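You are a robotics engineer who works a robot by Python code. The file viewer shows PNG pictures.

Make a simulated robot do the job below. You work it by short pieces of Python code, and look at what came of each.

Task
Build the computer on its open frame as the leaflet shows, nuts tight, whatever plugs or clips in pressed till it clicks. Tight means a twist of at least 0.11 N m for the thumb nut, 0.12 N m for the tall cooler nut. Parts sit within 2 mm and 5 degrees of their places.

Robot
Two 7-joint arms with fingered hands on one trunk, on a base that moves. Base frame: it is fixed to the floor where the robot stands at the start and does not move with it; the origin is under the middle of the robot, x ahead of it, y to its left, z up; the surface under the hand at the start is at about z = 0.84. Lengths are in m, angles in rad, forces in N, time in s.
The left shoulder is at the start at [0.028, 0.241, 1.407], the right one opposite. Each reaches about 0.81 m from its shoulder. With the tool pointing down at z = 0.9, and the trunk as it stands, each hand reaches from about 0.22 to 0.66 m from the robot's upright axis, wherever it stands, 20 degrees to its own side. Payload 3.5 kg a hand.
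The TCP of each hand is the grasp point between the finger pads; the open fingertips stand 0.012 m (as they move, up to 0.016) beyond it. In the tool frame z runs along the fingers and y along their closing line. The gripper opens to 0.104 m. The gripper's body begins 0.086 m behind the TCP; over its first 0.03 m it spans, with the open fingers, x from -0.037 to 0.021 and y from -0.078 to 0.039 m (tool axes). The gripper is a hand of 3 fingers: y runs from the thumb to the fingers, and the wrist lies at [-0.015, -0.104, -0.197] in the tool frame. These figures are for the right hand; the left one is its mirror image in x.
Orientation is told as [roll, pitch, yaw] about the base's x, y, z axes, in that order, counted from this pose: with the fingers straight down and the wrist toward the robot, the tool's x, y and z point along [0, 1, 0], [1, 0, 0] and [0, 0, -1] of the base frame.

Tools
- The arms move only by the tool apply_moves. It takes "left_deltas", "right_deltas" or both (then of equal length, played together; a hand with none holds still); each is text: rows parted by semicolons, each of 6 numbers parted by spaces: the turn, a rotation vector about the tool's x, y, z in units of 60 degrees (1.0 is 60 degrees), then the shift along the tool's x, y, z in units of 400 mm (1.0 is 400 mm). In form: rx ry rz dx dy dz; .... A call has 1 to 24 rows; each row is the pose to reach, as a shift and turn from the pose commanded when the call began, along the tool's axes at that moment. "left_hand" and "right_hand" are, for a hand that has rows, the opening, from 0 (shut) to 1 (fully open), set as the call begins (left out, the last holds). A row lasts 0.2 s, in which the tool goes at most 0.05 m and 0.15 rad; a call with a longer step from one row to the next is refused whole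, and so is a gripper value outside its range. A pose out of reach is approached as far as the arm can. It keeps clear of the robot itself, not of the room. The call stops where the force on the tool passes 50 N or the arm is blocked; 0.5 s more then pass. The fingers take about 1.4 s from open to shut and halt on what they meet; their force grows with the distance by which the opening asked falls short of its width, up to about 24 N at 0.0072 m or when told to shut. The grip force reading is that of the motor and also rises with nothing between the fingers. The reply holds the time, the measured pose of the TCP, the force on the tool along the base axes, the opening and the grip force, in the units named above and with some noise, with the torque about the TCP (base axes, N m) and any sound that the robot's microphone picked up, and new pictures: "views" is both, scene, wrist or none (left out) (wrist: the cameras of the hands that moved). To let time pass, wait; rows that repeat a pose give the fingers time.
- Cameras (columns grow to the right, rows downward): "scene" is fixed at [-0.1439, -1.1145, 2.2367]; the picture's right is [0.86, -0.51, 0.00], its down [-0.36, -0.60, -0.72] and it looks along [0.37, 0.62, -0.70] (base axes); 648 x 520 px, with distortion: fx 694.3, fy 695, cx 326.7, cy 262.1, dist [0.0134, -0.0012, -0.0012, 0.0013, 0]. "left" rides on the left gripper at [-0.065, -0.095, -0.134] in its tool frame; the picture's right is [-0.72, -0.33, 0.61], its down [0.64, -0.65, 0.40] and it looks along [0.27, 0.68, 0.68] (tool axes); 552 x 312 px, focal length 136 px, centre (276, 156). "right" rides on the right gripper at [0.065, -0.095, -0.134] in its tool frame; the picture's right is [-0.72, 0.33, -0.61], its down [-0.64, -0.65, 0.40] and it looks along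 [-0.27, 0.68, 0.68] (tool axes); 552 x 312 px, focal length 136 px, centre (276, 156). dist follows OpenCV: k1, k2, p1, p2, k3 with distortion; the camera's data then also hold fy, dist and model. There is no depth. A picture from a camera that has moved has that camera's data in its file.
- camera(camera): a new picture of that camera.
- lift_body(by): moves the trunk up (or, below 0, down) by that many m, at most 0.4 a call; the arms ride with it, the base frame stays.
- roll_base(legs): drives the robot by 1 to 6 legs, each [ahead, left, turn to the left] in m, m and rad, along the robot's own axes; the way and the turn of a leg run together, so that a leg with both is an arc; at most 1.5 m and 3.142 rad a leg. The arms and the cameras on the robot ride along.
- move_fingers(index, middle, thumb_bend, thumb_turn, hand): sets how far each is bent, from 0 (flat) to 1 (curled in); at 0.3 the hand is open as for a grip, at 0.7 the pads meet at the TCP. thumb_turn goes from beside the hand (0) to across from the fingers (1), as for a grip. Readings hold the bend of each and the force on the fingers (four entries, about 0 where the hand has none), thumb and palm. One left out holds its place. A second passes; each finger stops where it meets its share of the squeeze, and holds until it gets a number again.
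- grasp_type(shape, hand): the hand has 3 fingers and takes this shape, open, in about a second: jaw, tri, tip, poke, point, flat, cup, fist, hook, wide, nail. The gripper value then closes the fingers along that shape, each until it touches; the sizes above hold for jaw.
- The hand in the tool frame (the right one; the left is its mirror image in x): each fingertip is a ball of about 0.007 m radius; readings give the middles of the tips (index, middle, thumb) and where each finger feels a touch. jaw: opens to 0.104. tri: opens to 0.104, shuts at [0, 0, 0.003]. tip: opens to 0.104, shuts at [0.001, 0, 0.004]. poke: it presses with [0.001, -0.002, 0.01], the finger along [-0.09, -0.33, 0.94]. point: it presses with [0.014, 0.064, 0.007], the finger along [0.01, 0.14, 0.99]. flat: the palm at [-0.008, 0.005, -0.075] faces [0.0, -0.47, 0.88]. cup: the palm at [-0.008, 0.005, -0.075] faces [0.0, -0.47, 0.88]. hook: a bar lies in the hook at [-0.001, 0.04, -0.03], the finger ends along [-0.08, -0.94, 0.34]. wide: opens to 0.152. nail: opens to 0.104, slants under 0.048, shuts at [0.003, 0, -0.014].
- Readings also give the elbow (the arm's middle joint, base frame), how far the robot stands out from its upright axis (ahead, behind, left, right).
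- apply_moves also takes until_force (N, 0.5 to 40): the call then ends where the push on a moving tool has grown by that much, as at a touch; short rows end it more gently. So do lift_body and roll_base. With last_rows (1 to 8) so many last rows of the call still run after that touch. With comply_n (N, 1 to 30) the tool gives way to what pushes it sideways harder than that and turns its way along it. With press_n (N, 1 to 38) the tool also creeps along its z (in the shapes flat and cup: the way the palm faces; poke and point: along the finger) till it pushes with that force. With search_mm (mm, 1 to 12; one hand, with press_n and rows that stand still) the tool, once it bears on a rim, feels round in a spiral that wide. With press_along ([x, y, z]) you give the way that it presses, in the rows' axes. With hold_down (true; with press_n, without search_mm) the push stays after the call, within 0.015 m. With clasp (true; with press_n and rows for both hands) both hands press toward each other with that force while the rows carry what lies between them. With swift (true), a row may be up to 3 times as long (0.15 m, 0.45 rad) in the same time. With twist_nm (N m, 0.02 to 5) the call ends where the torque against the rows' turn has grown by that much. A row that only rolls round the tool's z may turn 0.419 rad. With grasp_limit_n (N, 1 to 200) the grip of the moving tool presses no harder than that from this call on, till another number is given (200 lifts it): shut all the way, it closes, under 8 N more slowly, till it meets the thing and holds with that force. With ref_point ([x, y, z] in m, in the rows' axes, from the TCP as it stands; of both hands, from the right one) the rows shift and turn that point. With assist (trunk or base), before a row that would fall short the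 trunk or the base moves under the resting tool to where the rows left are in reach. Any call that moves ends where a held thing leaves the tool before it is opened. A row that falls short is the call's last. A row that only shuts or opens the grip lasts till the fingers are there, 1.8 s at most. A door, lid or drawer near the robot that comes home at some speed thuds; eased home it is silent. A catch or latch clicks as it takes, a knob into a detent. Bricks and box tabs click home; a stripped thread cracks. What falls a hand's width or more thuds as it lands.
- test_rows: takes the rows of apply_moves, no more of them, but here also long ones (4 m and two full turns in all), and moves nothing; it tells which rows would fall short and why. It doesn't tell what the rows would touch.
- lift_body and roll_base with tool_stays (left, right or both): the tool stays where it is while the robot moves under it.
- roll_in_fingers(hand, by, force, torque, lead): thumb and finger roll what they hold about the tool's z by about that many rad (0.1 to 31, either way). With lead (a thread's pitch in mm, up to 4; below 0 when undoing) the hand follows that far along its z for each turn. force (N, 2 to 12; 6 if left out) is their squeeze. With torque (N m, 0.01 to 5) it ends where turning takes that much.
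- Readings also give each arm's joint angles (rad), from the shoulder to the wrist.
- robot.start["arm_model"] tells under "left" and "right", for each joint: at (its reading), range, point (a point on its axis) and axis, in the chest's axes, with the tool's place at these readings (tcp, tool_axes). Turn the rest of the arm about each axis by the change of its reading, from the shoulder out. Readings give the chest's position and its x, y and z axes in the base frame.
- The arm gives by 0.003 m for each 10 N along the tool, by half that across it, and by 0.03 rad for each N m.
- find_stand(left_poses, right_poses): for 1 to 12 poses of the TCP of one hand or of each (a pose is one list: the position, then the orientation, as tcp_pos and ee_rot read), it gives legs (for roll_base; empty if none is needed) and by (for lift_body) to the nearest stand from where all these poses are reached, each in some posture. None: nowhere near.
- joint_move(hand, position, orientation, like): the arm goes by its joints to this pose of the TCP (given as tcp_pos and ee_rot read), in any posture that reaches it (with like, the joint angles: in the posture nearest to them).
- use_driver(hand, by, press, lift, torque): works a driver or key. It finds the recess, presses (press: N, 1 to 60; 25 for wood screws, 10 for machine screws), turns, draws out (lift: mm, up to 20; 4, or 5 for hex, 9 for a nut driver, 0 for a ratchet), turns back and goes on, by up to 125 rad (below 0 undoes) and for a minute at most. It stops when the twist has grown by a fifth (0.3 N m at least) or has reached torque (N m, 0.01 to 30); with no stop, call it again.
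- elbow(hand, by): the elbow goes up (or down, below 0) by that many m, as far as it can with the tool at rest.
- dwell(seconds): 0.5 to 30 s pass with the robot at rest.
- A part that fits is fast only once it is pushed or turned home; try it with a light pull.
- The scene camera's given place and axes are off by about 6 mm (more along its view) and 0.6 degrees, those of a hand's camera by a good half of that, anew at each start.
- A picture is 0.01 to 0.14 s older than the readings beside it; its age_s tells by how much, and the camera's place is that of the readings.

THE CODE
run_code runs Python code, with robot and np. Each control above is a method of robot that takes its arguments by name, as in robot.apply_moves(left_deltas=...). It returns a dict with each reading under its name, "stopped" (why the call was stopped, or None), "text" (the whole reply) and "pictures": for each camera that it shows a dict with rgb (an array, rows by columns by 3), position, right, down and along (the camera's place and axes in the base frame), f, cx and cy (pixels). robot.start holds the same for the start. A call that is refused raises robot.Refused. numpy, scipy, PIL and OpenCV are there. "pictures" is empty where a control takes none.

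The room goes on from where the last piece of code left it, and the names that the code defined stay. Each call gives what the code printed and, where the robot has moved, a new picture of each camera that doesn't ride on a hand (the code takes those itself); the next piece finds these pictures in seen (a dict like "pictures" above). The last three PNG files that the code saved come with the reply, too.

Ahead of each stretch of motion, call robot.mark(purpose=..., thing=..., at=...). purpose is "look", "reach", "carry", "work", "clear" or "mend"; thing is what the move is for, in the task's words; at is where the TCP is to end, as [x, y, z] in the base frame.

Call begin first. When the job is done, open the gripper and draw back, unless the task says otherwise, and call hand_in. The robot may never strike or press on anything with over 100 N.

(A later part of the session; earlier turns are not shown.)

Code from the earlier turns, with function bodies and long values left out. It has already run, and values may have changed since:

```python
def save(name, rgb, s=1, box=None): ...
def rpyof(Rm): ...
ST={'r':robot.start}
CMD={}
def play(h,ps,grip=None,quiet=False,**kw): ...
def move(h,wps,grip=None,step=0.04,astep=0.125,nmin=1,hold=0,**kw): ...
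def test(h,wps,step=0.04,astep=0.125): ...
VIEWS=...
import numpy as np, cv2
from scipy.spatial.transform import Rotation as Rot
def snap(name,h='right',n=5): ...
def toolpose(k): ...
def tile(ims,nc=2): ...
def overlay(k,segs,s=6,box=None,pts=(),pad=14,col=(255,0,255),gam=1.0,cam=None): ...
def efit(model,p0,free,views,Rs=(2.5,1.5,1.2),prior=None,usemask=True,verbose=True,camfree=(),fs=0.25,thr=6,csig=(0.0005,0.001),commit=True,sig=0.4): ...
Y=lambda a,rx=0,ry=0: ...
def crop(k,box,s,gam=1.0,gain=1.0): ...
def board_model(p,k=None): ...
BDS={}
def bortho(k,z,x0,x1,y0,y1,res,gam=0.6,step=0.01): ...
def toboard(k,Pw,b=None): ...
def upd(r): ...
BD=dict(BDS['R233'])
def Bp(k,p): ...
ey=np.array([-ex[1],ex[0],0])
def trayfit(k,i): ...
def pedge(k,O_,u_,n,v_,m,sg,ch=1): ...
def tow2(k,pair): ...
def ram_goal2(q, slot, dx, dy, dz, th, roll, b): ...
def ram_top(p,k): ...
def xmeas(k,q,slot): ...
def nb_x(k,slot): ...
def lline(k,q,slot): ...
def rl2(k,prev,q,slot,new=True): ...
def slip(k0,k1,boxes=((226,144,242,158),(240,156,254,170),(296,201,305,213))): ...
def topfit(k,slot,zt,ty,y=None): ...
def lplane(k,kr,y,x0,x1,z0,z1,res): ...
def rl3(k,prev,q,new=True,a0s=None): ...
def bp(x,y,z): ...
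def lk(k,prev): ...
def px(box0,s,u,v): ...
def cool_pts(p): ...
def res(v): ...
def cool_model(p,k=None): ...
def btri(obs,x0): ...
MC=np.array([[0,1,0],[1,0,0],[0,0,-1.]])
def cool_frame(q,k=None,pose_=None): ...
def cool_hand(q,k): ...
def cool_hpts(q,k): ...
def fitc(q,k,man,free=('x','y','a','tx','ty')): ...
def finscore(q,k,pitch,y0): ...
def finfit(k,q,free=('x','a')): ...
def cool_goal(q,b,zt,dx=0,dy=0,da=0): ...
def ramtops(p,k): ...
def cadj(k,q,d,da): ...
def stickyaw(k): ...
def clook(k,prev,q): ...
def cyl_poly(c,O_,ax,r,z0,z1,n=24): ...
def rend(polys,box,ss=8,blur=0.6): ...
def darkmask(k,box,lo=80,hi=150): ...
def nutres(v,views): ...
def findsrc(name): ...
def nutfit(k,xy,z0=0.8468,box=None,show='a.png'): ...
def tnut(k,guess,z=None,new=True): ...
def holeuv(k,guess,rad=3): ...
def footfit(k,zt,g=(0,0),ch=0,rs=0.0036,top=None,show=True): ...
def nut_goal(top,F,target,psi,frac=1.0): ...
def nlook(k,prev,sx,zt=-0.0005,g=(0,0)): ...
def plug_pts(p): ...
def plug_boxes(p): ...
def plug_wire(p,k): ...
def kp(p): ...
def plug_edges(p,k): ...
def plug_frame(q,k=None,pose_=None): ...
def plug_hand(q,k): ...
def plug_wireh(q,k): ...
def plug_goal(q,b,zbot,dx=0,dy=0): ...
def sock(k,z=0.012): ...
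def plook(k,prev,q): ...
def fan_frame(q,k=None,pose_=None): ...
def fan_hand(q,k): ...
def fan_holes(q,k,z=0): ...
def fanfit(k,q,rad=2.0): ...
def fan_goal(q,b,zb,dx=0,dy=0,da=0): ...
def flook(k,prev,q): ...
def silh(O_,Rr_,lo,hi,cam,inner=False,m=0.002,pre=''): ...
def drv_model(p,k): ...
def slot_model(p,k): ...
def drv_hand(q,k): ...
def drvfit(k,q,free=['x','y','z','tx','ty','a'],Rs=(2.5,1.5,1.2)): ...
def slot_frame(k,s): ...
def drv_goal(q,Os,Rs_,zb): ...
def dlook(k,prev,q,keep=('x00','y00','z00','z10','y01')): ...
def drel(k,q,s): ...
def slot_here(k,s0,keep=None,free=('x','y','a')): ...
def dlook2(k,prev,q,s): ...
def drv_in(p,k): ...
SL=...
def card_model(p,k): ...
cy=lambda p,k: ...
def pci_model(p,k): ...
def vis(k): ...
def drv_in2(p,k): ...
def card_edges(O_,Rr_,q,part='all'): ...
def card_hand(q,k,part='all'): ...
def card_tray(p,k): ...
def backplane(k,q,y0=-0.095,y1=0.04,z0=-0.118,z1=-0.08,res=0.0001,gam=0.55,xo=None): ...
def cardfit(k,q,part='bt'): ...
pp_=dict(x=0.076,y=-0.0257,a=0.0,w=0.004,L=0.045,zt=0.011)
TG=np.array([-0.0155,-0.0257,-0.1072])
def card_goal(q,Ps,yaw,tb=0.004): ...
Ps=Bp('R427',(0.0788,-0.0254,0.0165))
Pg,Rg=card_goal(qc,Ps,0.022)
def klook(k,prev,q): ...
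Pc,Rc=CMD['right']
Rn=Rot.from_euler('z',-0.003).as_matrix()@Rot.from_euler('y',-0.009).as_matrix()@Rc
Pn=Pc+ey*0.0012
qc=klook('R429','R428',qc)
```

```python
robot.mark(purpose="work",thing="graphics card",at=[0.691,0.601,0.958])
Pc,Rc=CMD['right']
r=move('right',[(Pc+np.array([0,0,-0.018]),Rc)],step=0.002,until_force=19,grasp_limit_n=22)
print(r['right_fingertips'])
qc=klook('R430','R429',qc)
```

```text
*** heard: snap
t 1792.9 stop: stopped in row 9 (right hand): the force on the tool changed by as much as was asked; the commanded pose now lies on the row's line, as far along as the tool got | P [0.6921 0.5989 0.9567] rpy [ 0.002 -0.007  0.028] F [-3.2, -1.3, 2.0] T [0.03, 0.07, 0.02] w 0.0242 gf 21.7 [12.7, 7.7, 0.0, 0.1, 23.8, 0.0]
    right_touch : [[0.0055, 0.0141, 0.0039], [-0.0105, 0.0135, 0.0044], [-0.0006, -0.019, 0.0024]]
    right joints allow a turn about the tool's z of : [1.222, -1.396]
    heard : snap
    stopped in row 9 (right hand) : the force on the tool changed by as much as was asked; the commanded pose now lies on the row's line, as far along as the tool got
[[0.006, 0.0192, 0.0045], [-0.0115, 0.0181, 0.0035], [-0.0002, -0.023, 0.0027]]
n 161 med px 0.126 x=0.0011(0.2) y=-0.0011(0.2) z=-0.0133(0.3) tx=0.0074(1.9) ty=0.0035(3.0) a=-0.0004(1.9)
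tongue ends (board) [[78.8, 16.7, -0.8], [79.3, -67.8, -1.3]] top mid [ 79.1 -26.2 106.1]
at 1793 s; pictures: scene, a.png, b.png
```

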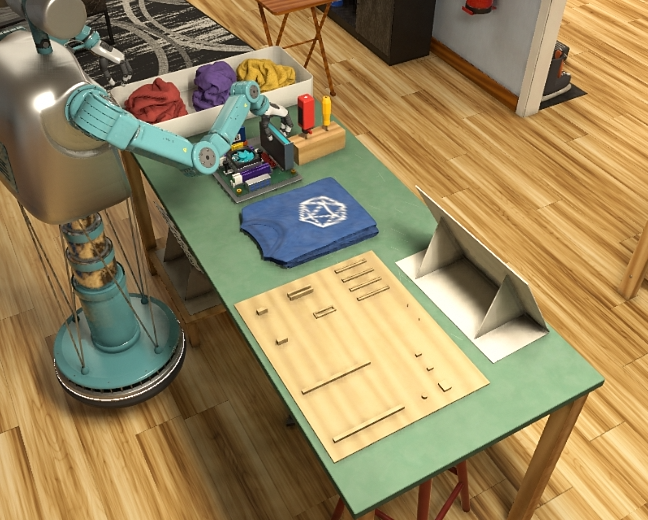

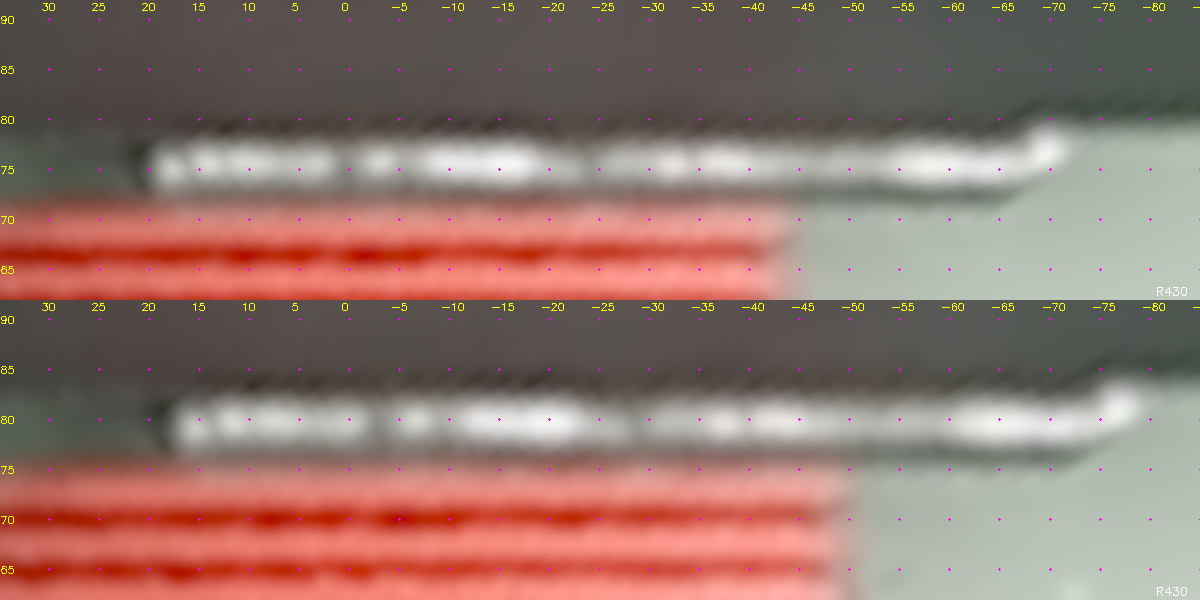

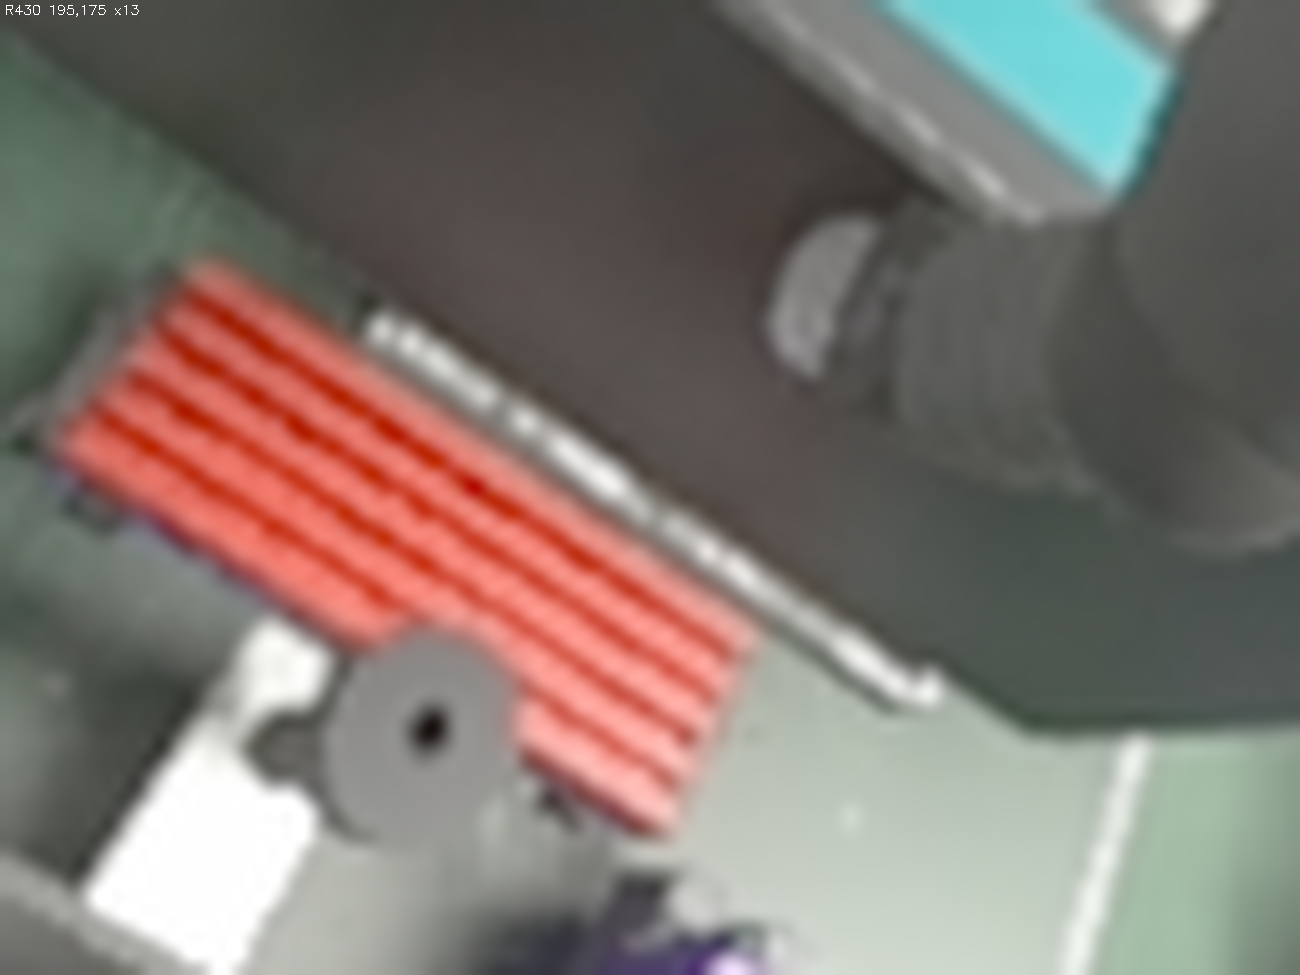

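```python
Pc,Rc=CMD['right']
robot.mark(purpose="clear",thing="graphics card",at=[0.691,0.599,0.998])
Pn=Pc+np.array([-0.0012,0,0.0008])
r=play('right',[(Pn,Rc)]*2+[(Pn+np.array([0,0,0.012]),Rc),(Pn+np.array([0,0,0.04]),Rc)],grip=0.5)
snap('R431',n=6)
PDt=np.array([0.5942,0.7462,0.9237]); RDt=Y(np.pi/2+0.023)
robot.mark(purpose="reach",thing="drive",at=[0.5942,0.7462,0.933])
wps=[(np.array([0.66,0.64,1.005]),Y(0.45)),(np.array([0.61,0.725,0.985]),Y(1.3)),(PDt+np.array([0,0,0.024]),RDt)]
print(test('right',wps))
```

```text
t 1794.2 stop: None | P [0.6904 0.6004 0.9943] rpy [ 0.003 -0.009  0.03 ] F [-0.1, -0.6, 0.3] T [-0.01, 0.0, 0.01] w 0.0497 gf 0.2 [0.0, 0.1, 0.0, 0.1, 0.1, 0.0]
    right joints allow a turn about the tool's z of : [1.222, -1.396]
every row is in reach
right fingertips at the last pose, as now bent (base frame): [[0.588, 0.78, 0.941], [0.605, 0.781, 0.941], [0.597, 0.714, 0.942]]
at 1794 s; pictures: scene
```

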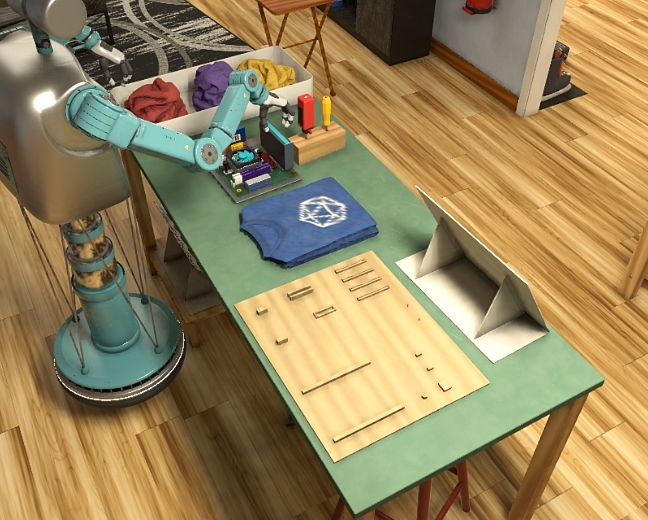

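```python
r=move('right',wps,grip=0.0,grasp_limit_n=18,astep=0.14,step=0.03)
print(r['right_fingertips'])
snap('R432'); BDS['R432']=dict(BDS['R421']); SL['R432']=slot_here('R432',SL['R421'],('x00','y00','z01','z10'),('x','y'))
p=efit(drv_in2,dict(x=0,y=0,z=-0.0095,tx=0,ty=0,a=0),['x','y','tx','ty'],['R432'],Rs=(3,2,1.2),thr=5,usemask=False,prior={'y':(0,0.0004),'tx':(0,0.05),'ty':(0,0.004)})
Os,Rs_=slot_frame('R432',SL['R432']); P_,R_=toolpose('R432')
print('slot',Os,'tips in slot frame',[(Rs_.T@(P_+R_@np.array(t)-Os)*1e3).round(1).tolist() for t in r['right_fingertips']])
save('a.png',overlay('R432',drv_in2(p,'R432'),8,box=(180,140,320,250),gam=0.7,col=(0,255,255)))
```

```text
t 1797.6 stop: None | P [0.5953 0.7472 0.9432] rpy [ 0.    -0.002  1.594] F [-0.6, -0.3, 0.4] T [0.0, 0.02, -0.01] w 0.0 gf 17.7 [0.0, 0.0, 0.0, 0.1, 0.0, 0.1]
    right joints allow a turn about the tool's z of : [2.618, -0.349]
[[0.0049, 0.003, 0.0044], [-0.0111, 0.0026, 0.003], [-0.0015, -0.0025, 0.0009]]
n 36 med px 0.054 x=0.0002(0.3) y=0.1429(0.1)
n 26 med px 0.066 x=0.0005(0.3) y=0.0001(0.3) tx=0.0039(5.3) ty=0.0003(3.4)
slot [0.5951 0.7454 0.8632] tips in slot frame [[-4.3, 5.4, 76.7], [11.7, 5.0, 78.1], [2.0, -0.1, 80.2]]
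at 1798 s; pictures: scene, a.png
```

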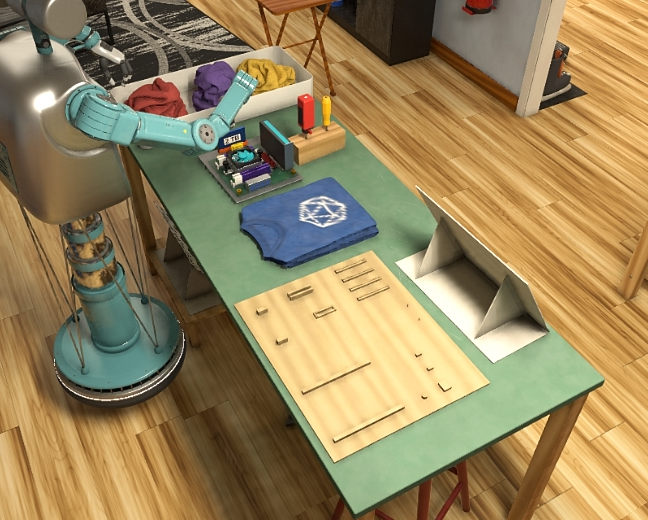

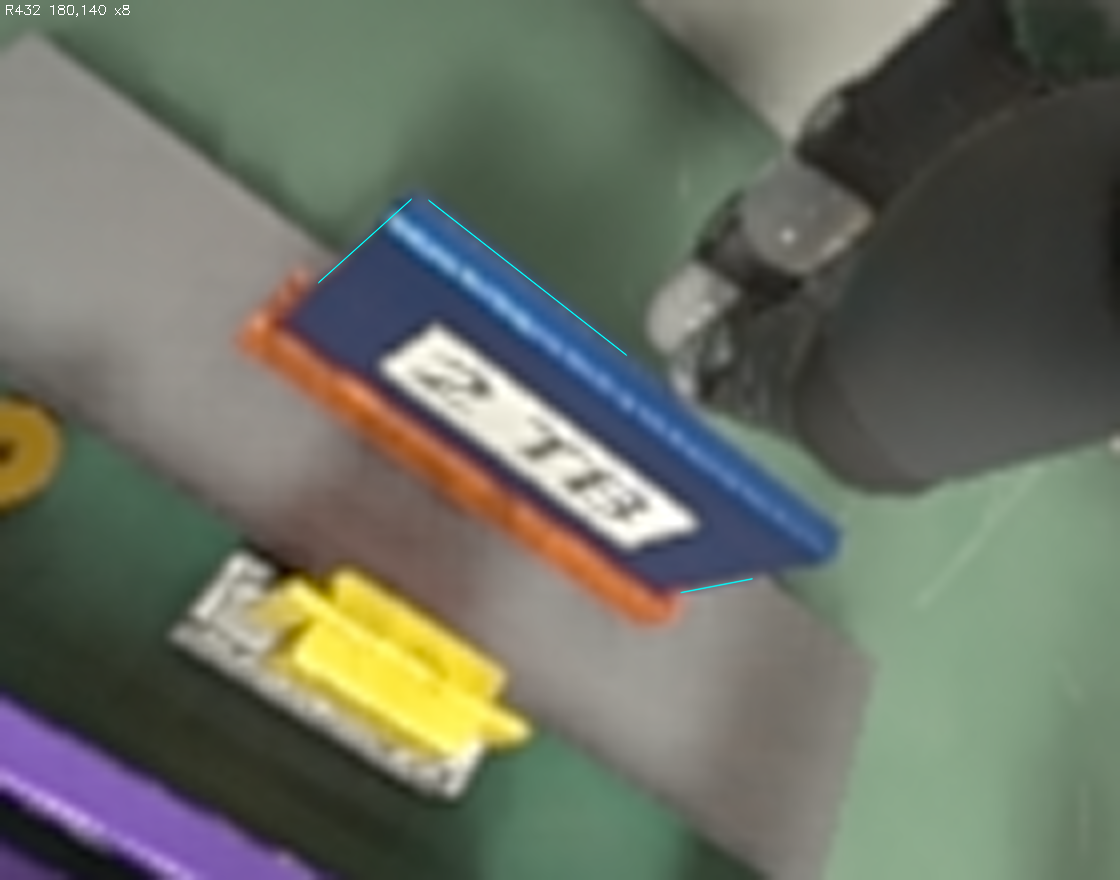

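```python
robot.mark(purpose="work",thing="drive",at=[0.593,0.7435,0.934])
Pc,Rc=CMD['right']; Pn=Pc+np.array([-0.002,-0.0033,0]); print(Pc)
r=move('right',[(np.array([Pn[0],Pn[1],0.942]),Rc),(np.array([Pn[0],Pn[1],0.928]),Rc)],step=0.003,until_force=4)
print(r['right_fingertips'],r['right_touch'] if 'right_touch' in r else None)
snap('R433'); P_,R_=toolpose('R433'); print('tips in slot frame',[(Rs_.T@(P_+R_@np.array(t)-Os)*1e3).round(1).tolist() for t in r['right_fingertips']])
save('a.png',crop('R433',(190,135,320,240),8,0.7))
```

```text
[0.5942 0.7462 0.9477]
t 1799.4 stop: stopped in row 6 (right hand): the force on the tool changed by as much as was asked; the commanded pose now lies on the row's line, as far along as the tool got | P [0.5928 0.7453 0.9338] rpy [-0.001 -0.002  1.594] F [0.4, -0.3, 0.7] T [0.03, -0.02, -0.03] w 0.0 gf 18.3 [0.0, 0.1, 0.0, 0.0, 0.0, 0.0]
    right joints allow a turn about the tool's z of : [2.618, -0.349]
    stopped in row 6 (right hand) : the force on the tool changed by as much as was asked; the commanded pose now lies on the row's line, as far along as the tool got
[[0.0064, -0.0016, 0.0036], [-0.0124, 0.003, 0.0038], [-0.0025, 0.002, -0.0003]] None
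tips in slot frame [[-8.7, -1.2, 68.1], [10.1, 3.3, 68.0], [0.2, 2.4, 72.0]]
at 1800 s; pictures: scene, a.png
```

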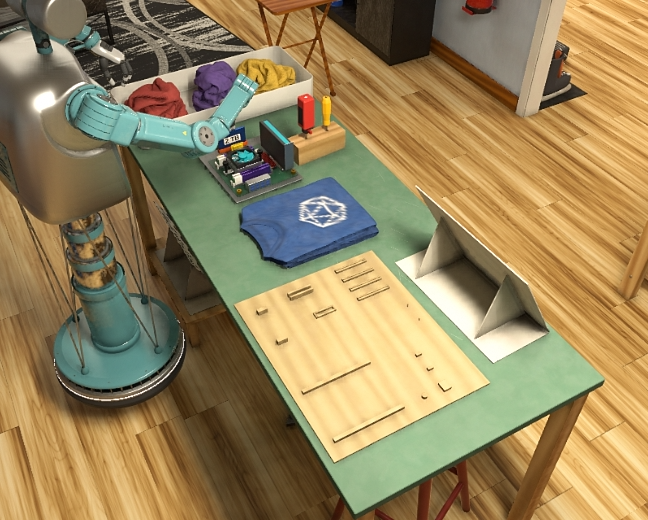

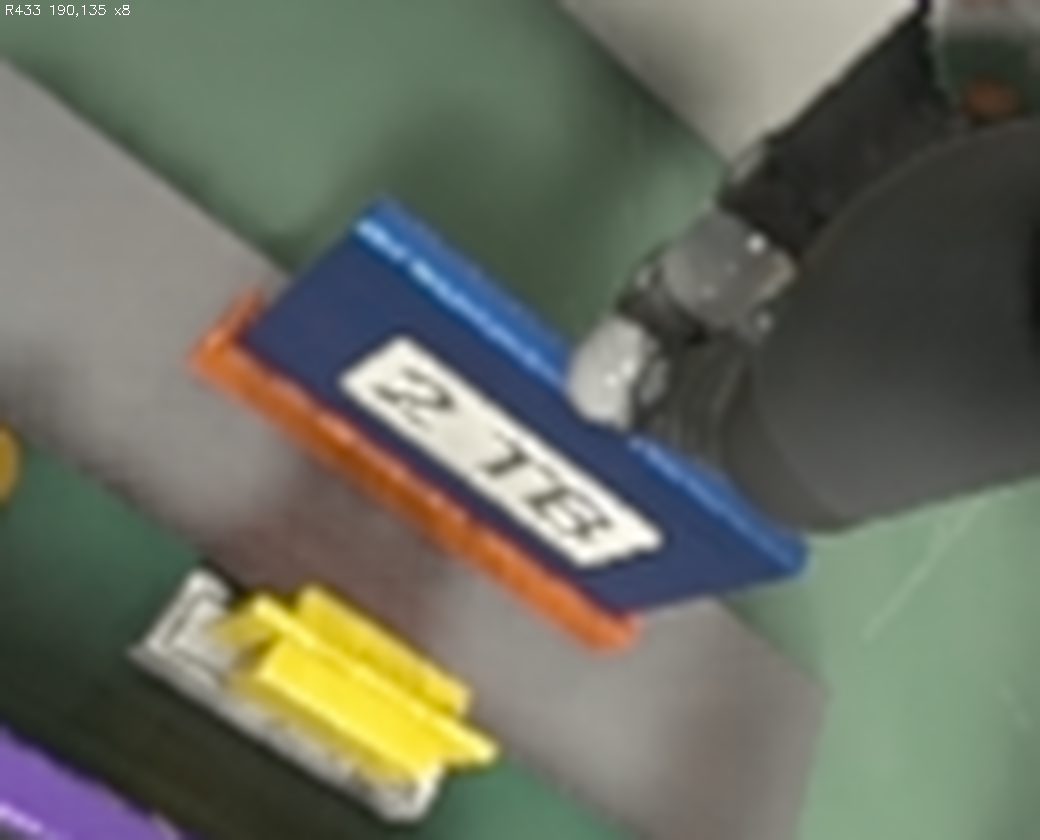

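```python
Pc,Rc=CMD['right']; Pn=Pc+np.array([0,-0.0008,0])
r=move('right',[(Pn+np.array([0,0,-0.001]),Rc),(Pn+np.array([0,0,-0.025]),Rc)],step=0.002,until_force=32)
print(r['right_fingertips'])
snap('R434'); P_,R_=toolpose('R434'); print('tips in slot frame',[(Rs_.T@(P_+R_@np.array(t)-Os)*1e3).round(1).tolist() for t in r['right_fingertips']])
save('a.png',crop('R434',(190,135,320,240),8,0.7))
```

```text
t 1802.7 stop: stopped in row 12 (right hand): the force on the tool changed by as much as was asked; the commanded pose now lies on the row's line, as far along as the tool got | P [0.5965 0.7497 0.9343] rpy [-0.019 -0.026  1.592] F [0.0, -0.6, 5.4] T [0.02, -0.08, 0.02] w 0.0 gf 17.8 [0.0, 0.0, 0.0, 0.0, 0.0, 0.0]
    right joints allow a turn about the tool's z of : [2.618, -0.349]
    stopped in row 12 (right hand) : the force on the tool changed by as much as was asked; the commanded pose now lies on the row's line, as far along as the tool got
[[0.0029, -0.0011, 0.0016], [-0.0121, 0.0045, 0.0042], [-0.0049, 0.0007, -0.0001]]
tips in slot frame [[-1.0, 2.9, 69.6], [14.1, 8.5, 67.5], [6.8, 4.6, 71.5]]
at 1803 s; pictures: scene, a.png
```

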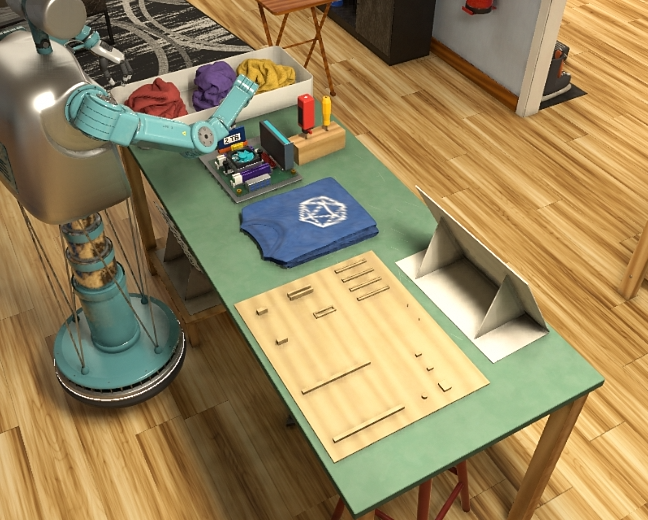

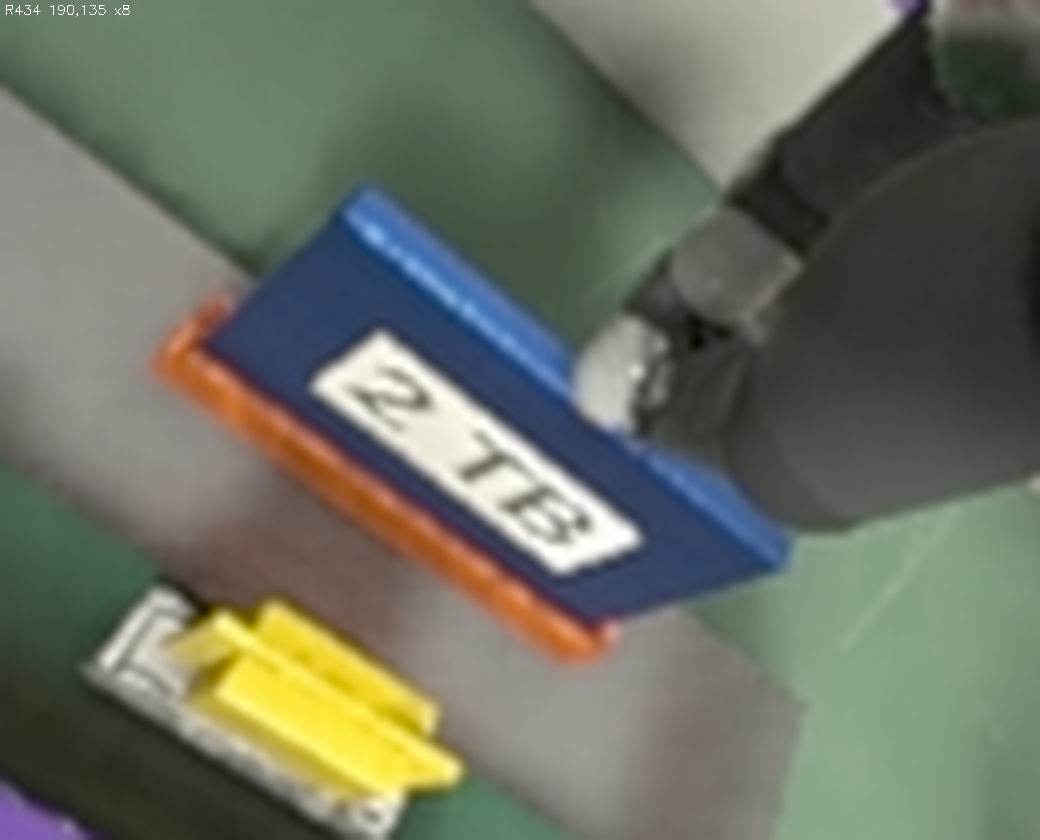

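```python
def drv_in3(p,k):
    Os,Rs_=slot_frame(k,SL[k]); O_=Os+Rs_@np.array([p['x'],p['y'],p['z']]); Rr_=Rs_@Rot.from_euler('xyz',[p['tx'],p['ty'],p['a']]).as_matrix(); W=lambda *v:O_+Rr_@np.array(v); L=0.0495; w=0.0035; H=0.07
    return {'near':(W(-L,w,0.022),W(-L,w,H-0.003)),'top':(W(-L+0.002,w,H),W(-0.016,w,H)),'far':(W(L,-w,0.02),W(L,-w,H-0.003))}
def dmeas(k,prev,tx=0):
    BDS[k]=dict(BDS[prev]); SL[k]=slot_here(k,SL[prev],('x00','y00','z01','z10'),('x','y'))
    return efit(drv_in3,dict(x=0,y=0,z=-0.0095,tx=tx,ty=0,a=0),['x','y','tx','ty'],[k],Rs=(4,2.5,1.2),thr=5,usemask=False,prior={'y':(0,0.0004),'tx':(0,0.08),'ty':(0,0.004)})
p3=dmeas('R433','R432'); p4=dmeas('R434','R433',-0.04)
save('a.png',tile([overlay(k,{**drv_in3(p,k),**slot_model(SL[k],k)},7,box=(195,145,305,230),gam=0.7,col=(0,255,255)) for k,p in (('R433',p3),('R434',p4))],2))
print(CMD['right'][0],rpyof(CMD['right'][1]))
```

```text
n 37 med px 0.065 x=-0.0008(0.3) y=0.1443(0.1)
n 28 med px 0.105 x=0.0003(0.3) y=0.0001(0.3) tx=-0.0138(5.6) ty=-0.0004(3.3)
n 37 med px 0.066 x=-0.0001(0.2) y=0.1437(0.1)
n 31 med px 0.099 x=0.0004(0.3) y=0.0001(0.3) tx=-0.0632(5.7) ty=-0.0007(3.3)
[0.5965 0.7497 0.9343] [-0.019 -0.026  1.592]
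at 1803 s; pictures: a.png
```

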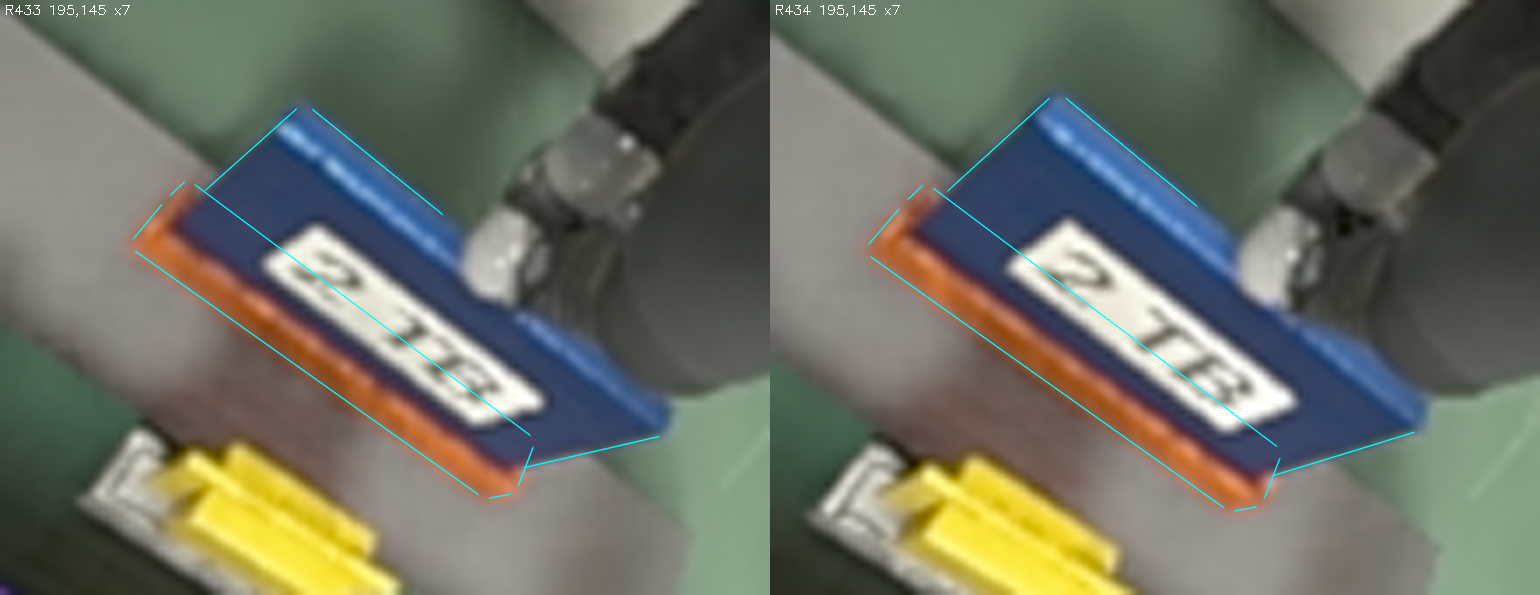

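```python
robot.mark(purpose="clear",thing="drive",at=[0.592,0.742,0.975])
Pc,Rc=CMD['right']; Rn=Y(1.594)
r=play('right',[(Pc+np.array([-0.0008,-0.002,0]),Rc),(Pc+np.array([-0.0015,-0.004,0.001]),Rc),(Pc+np.array([-0.002,-0.0045,0.006]),Rn),(Pc+np.array([-0.003,-0.005,0.02]),Rn),(Pc+np.array([-0.004,-0.007,0.04]),Rn)])
snap('R435'); p5=dmeas('R435','R434')
save('a.png',overlay('R435',{**drv_in3(p5,'R435'),**slot_model(SL['R435'],'R435')},8,box=(175,145,315,250),gam=0.7,col=(0,255,255)))
```

```text
t 1804.2 stop: None | P [0.5919 0.7411 0.9735] rpy [0.009 0.003 1.593] F [-0.1, 0.3, -0.7] T [0.02, 0.03, 0.01] w 0.0 gf 17.8 [0.0, 0.0, 0.0, 0.0, 0.0, 0.0]
    right joints allow a turn about the tool's z of : [2.793, -0.524]
n 32 med px 0.071 x=-0.0002(0.4) y=0.1435(0.1)
n 22 med px 0.095 x=0.0004(0.4) y=-0.0000(0.3) tx=0.0798(5.5) ty=0.0002(3.4)
at 1804 s; pictures: scene, a.png
```

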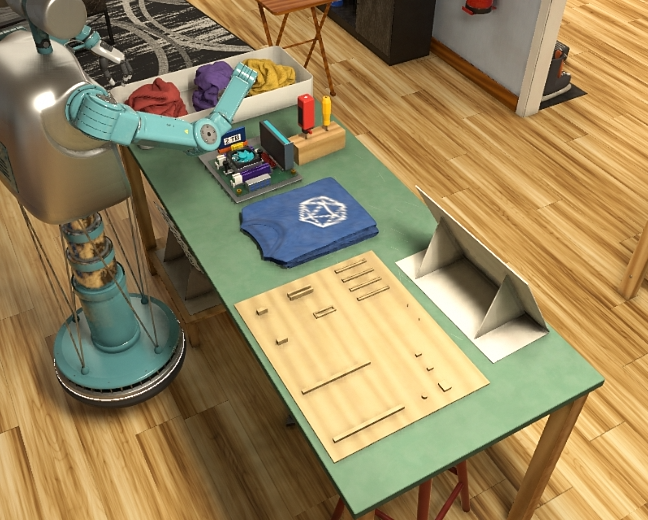

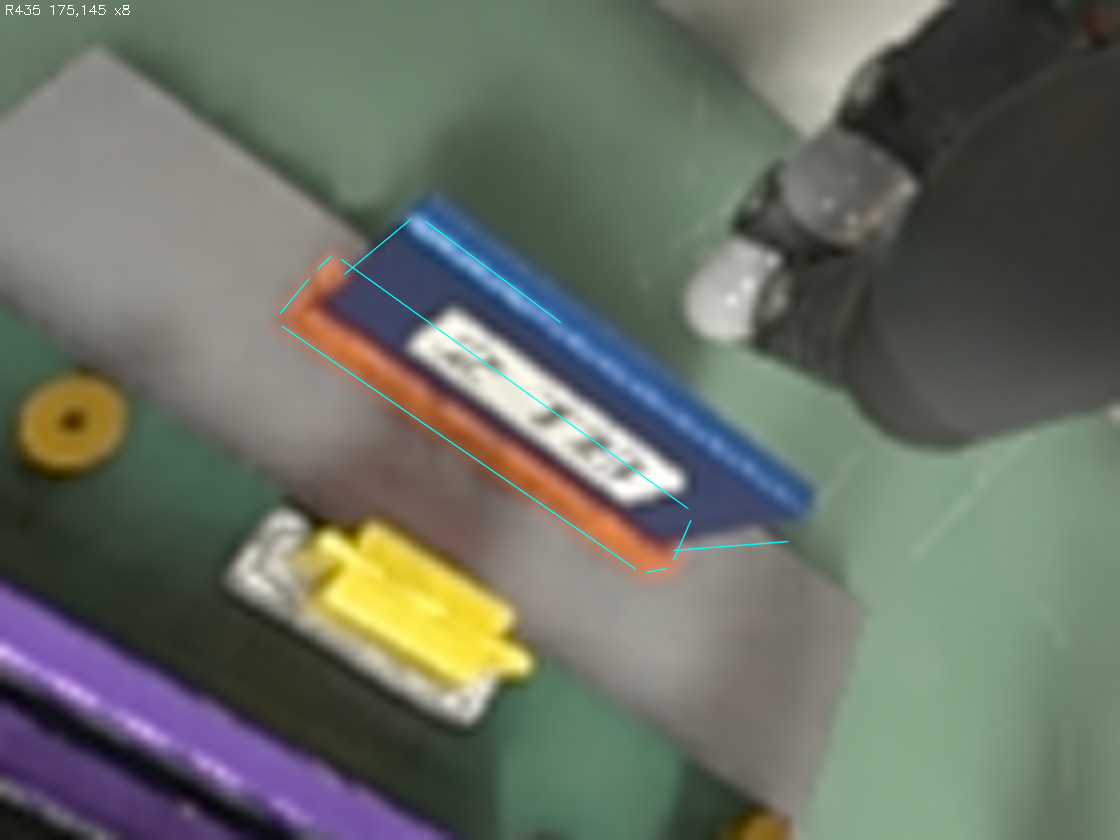

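```python
def drv_in4(p,k):
    e=drv_in3(p,k); return {n:(v[0],v[1],(0,-0.7,0.7)) for n,v in e.items()}
for t0 in (-0.02,0.0,0.02):
    p5=efit(drv_in4,dict(x=0,y=0,z=-0.0095,tx=t0,ty=0,a=0),['x','y','tx','ty'],['R435'],Rs=(2,1.5,1.2),thr=4,usemask=False,prior={'y':(0,0.0004),'tx':(0,0.08),'ty':(0,0.004)})
p2=efit(drv_in4,dict(x=0,y=0,z=-0.0095,tx=0,ty=0,a=0),['x','y','tx','ty'],['R432'],Rs=(2,1.5,1.2),thr=4,usemask=False,prior={'y':(0,0.0004),'tx':(0,0.08),'ty':(0,0.004)})
save('a.png',overlay('R435',drv_in3(p5,'R435'),9,box=(195,155,295,230),gam=0.7,col=(0,255,255)))
save('b.png',crop('R435',(0,0,552,312),3,0.75))
```

```text
n 23 med px 0.055 x=0.0004(0.3) y=0.0001(0.3) tx=0.0046(5.6) ty=-0.0003(3.4)
n 23 med px 0.055 x=0.0004(0.3) y=0.0001(0.3) tx=0.0046(5.6) ty=-0.0003(3.4)
n 23 med px 0.055 x=0.0004(0.3) y=0.0001(0.3) tx=0.0046(5.6) ty=-0.0003(3.4)
n 27 med px 0.073 x=0.0003(0.3) y=0.0001(0.3) tx=0.0038(5.4) ty=-0.0006(3.3)
at 1804 s; pictures: a.png, b.png
```

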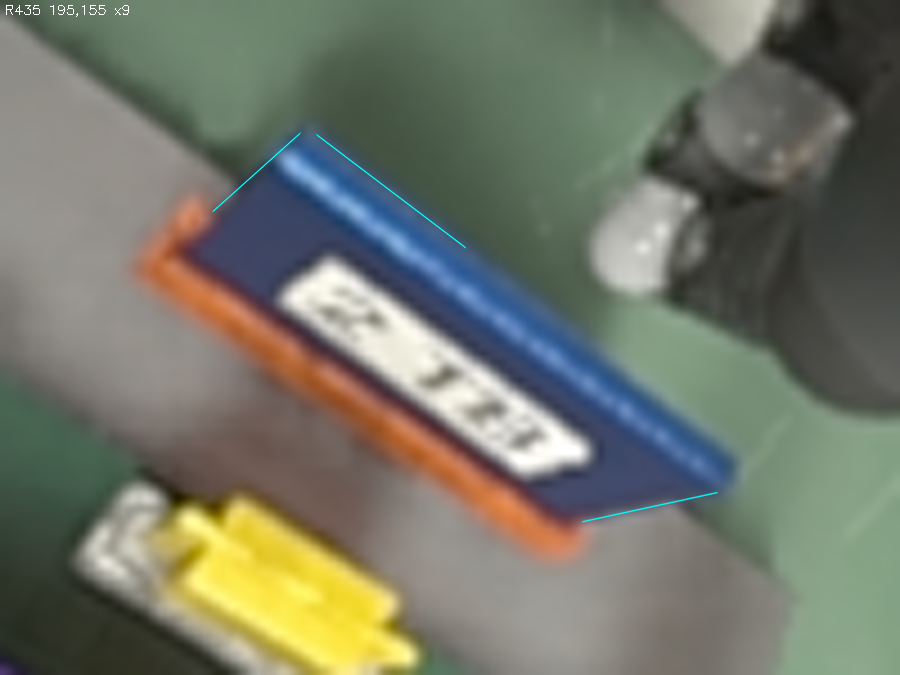

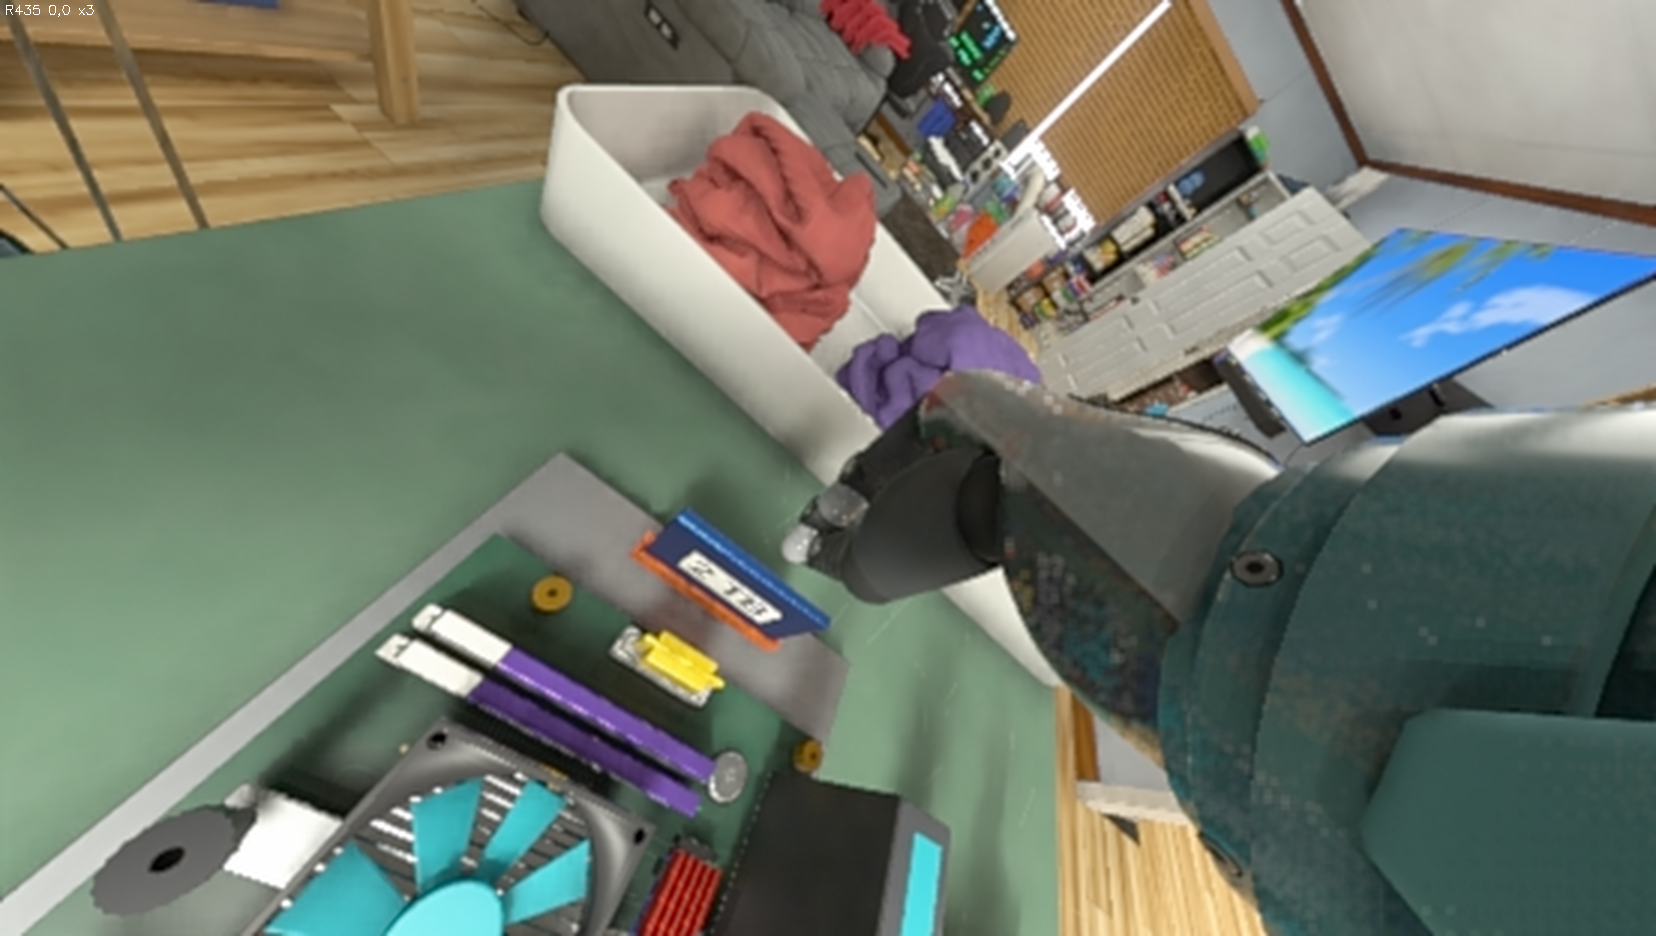

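```python
robot.mark(purpose="clear",thing="computer",at=[0.5,0.54,1.06])
r=move('right',[(np.array([0.57,0.7,1.01]),Y(1.4)),(np.array([0.5,0.54,1.06]),Y(0.6))],grip=1.0,astep=0.14,grasp_limit_n=200)
snap('R436',n=8); BDS['R436']=efit(board_model,dict(BD,**BDS['R422']),['x','y','a'],['R436'],thr=4,Rs=(5,3,2,1.2),verbose=True)
snap('S436','scene',n=6)
save('a.png',crop('R436',(90,70,330,300),5,0.7))
save('b.png',VIEWS['S436'][1]['rgb'],7,(185,85,365,215))
save('c.png',crop('V12',(0,10,200,185),7))
print(ST['r']['left_gripper_width'],ST['r']['left_tcp_pos'])
```

```text
t 1806.3 stop: None | P [0.5007 0.5393 1.0605] rpy [-0.002  0.01   0.6  ] F [-0.2, -0.4, 0.3] T [0.0, 0.0, -0.02] w 0.0988 gf 0.0 [0.1, 0.1, 0.0, 0.1, 0.0, 0.1]
    right joints allow a turn about the tool's z of : [2.094, -3.665]
n 116 med px 0.098 x=0.5982(0.1) y=0.6000(0.2) a=0.0224(1.6)
0.0205 [0.3201, 1.0082, 1.0501]
at 1806 s; pictures: scene, a.png, b.png, c.png
```

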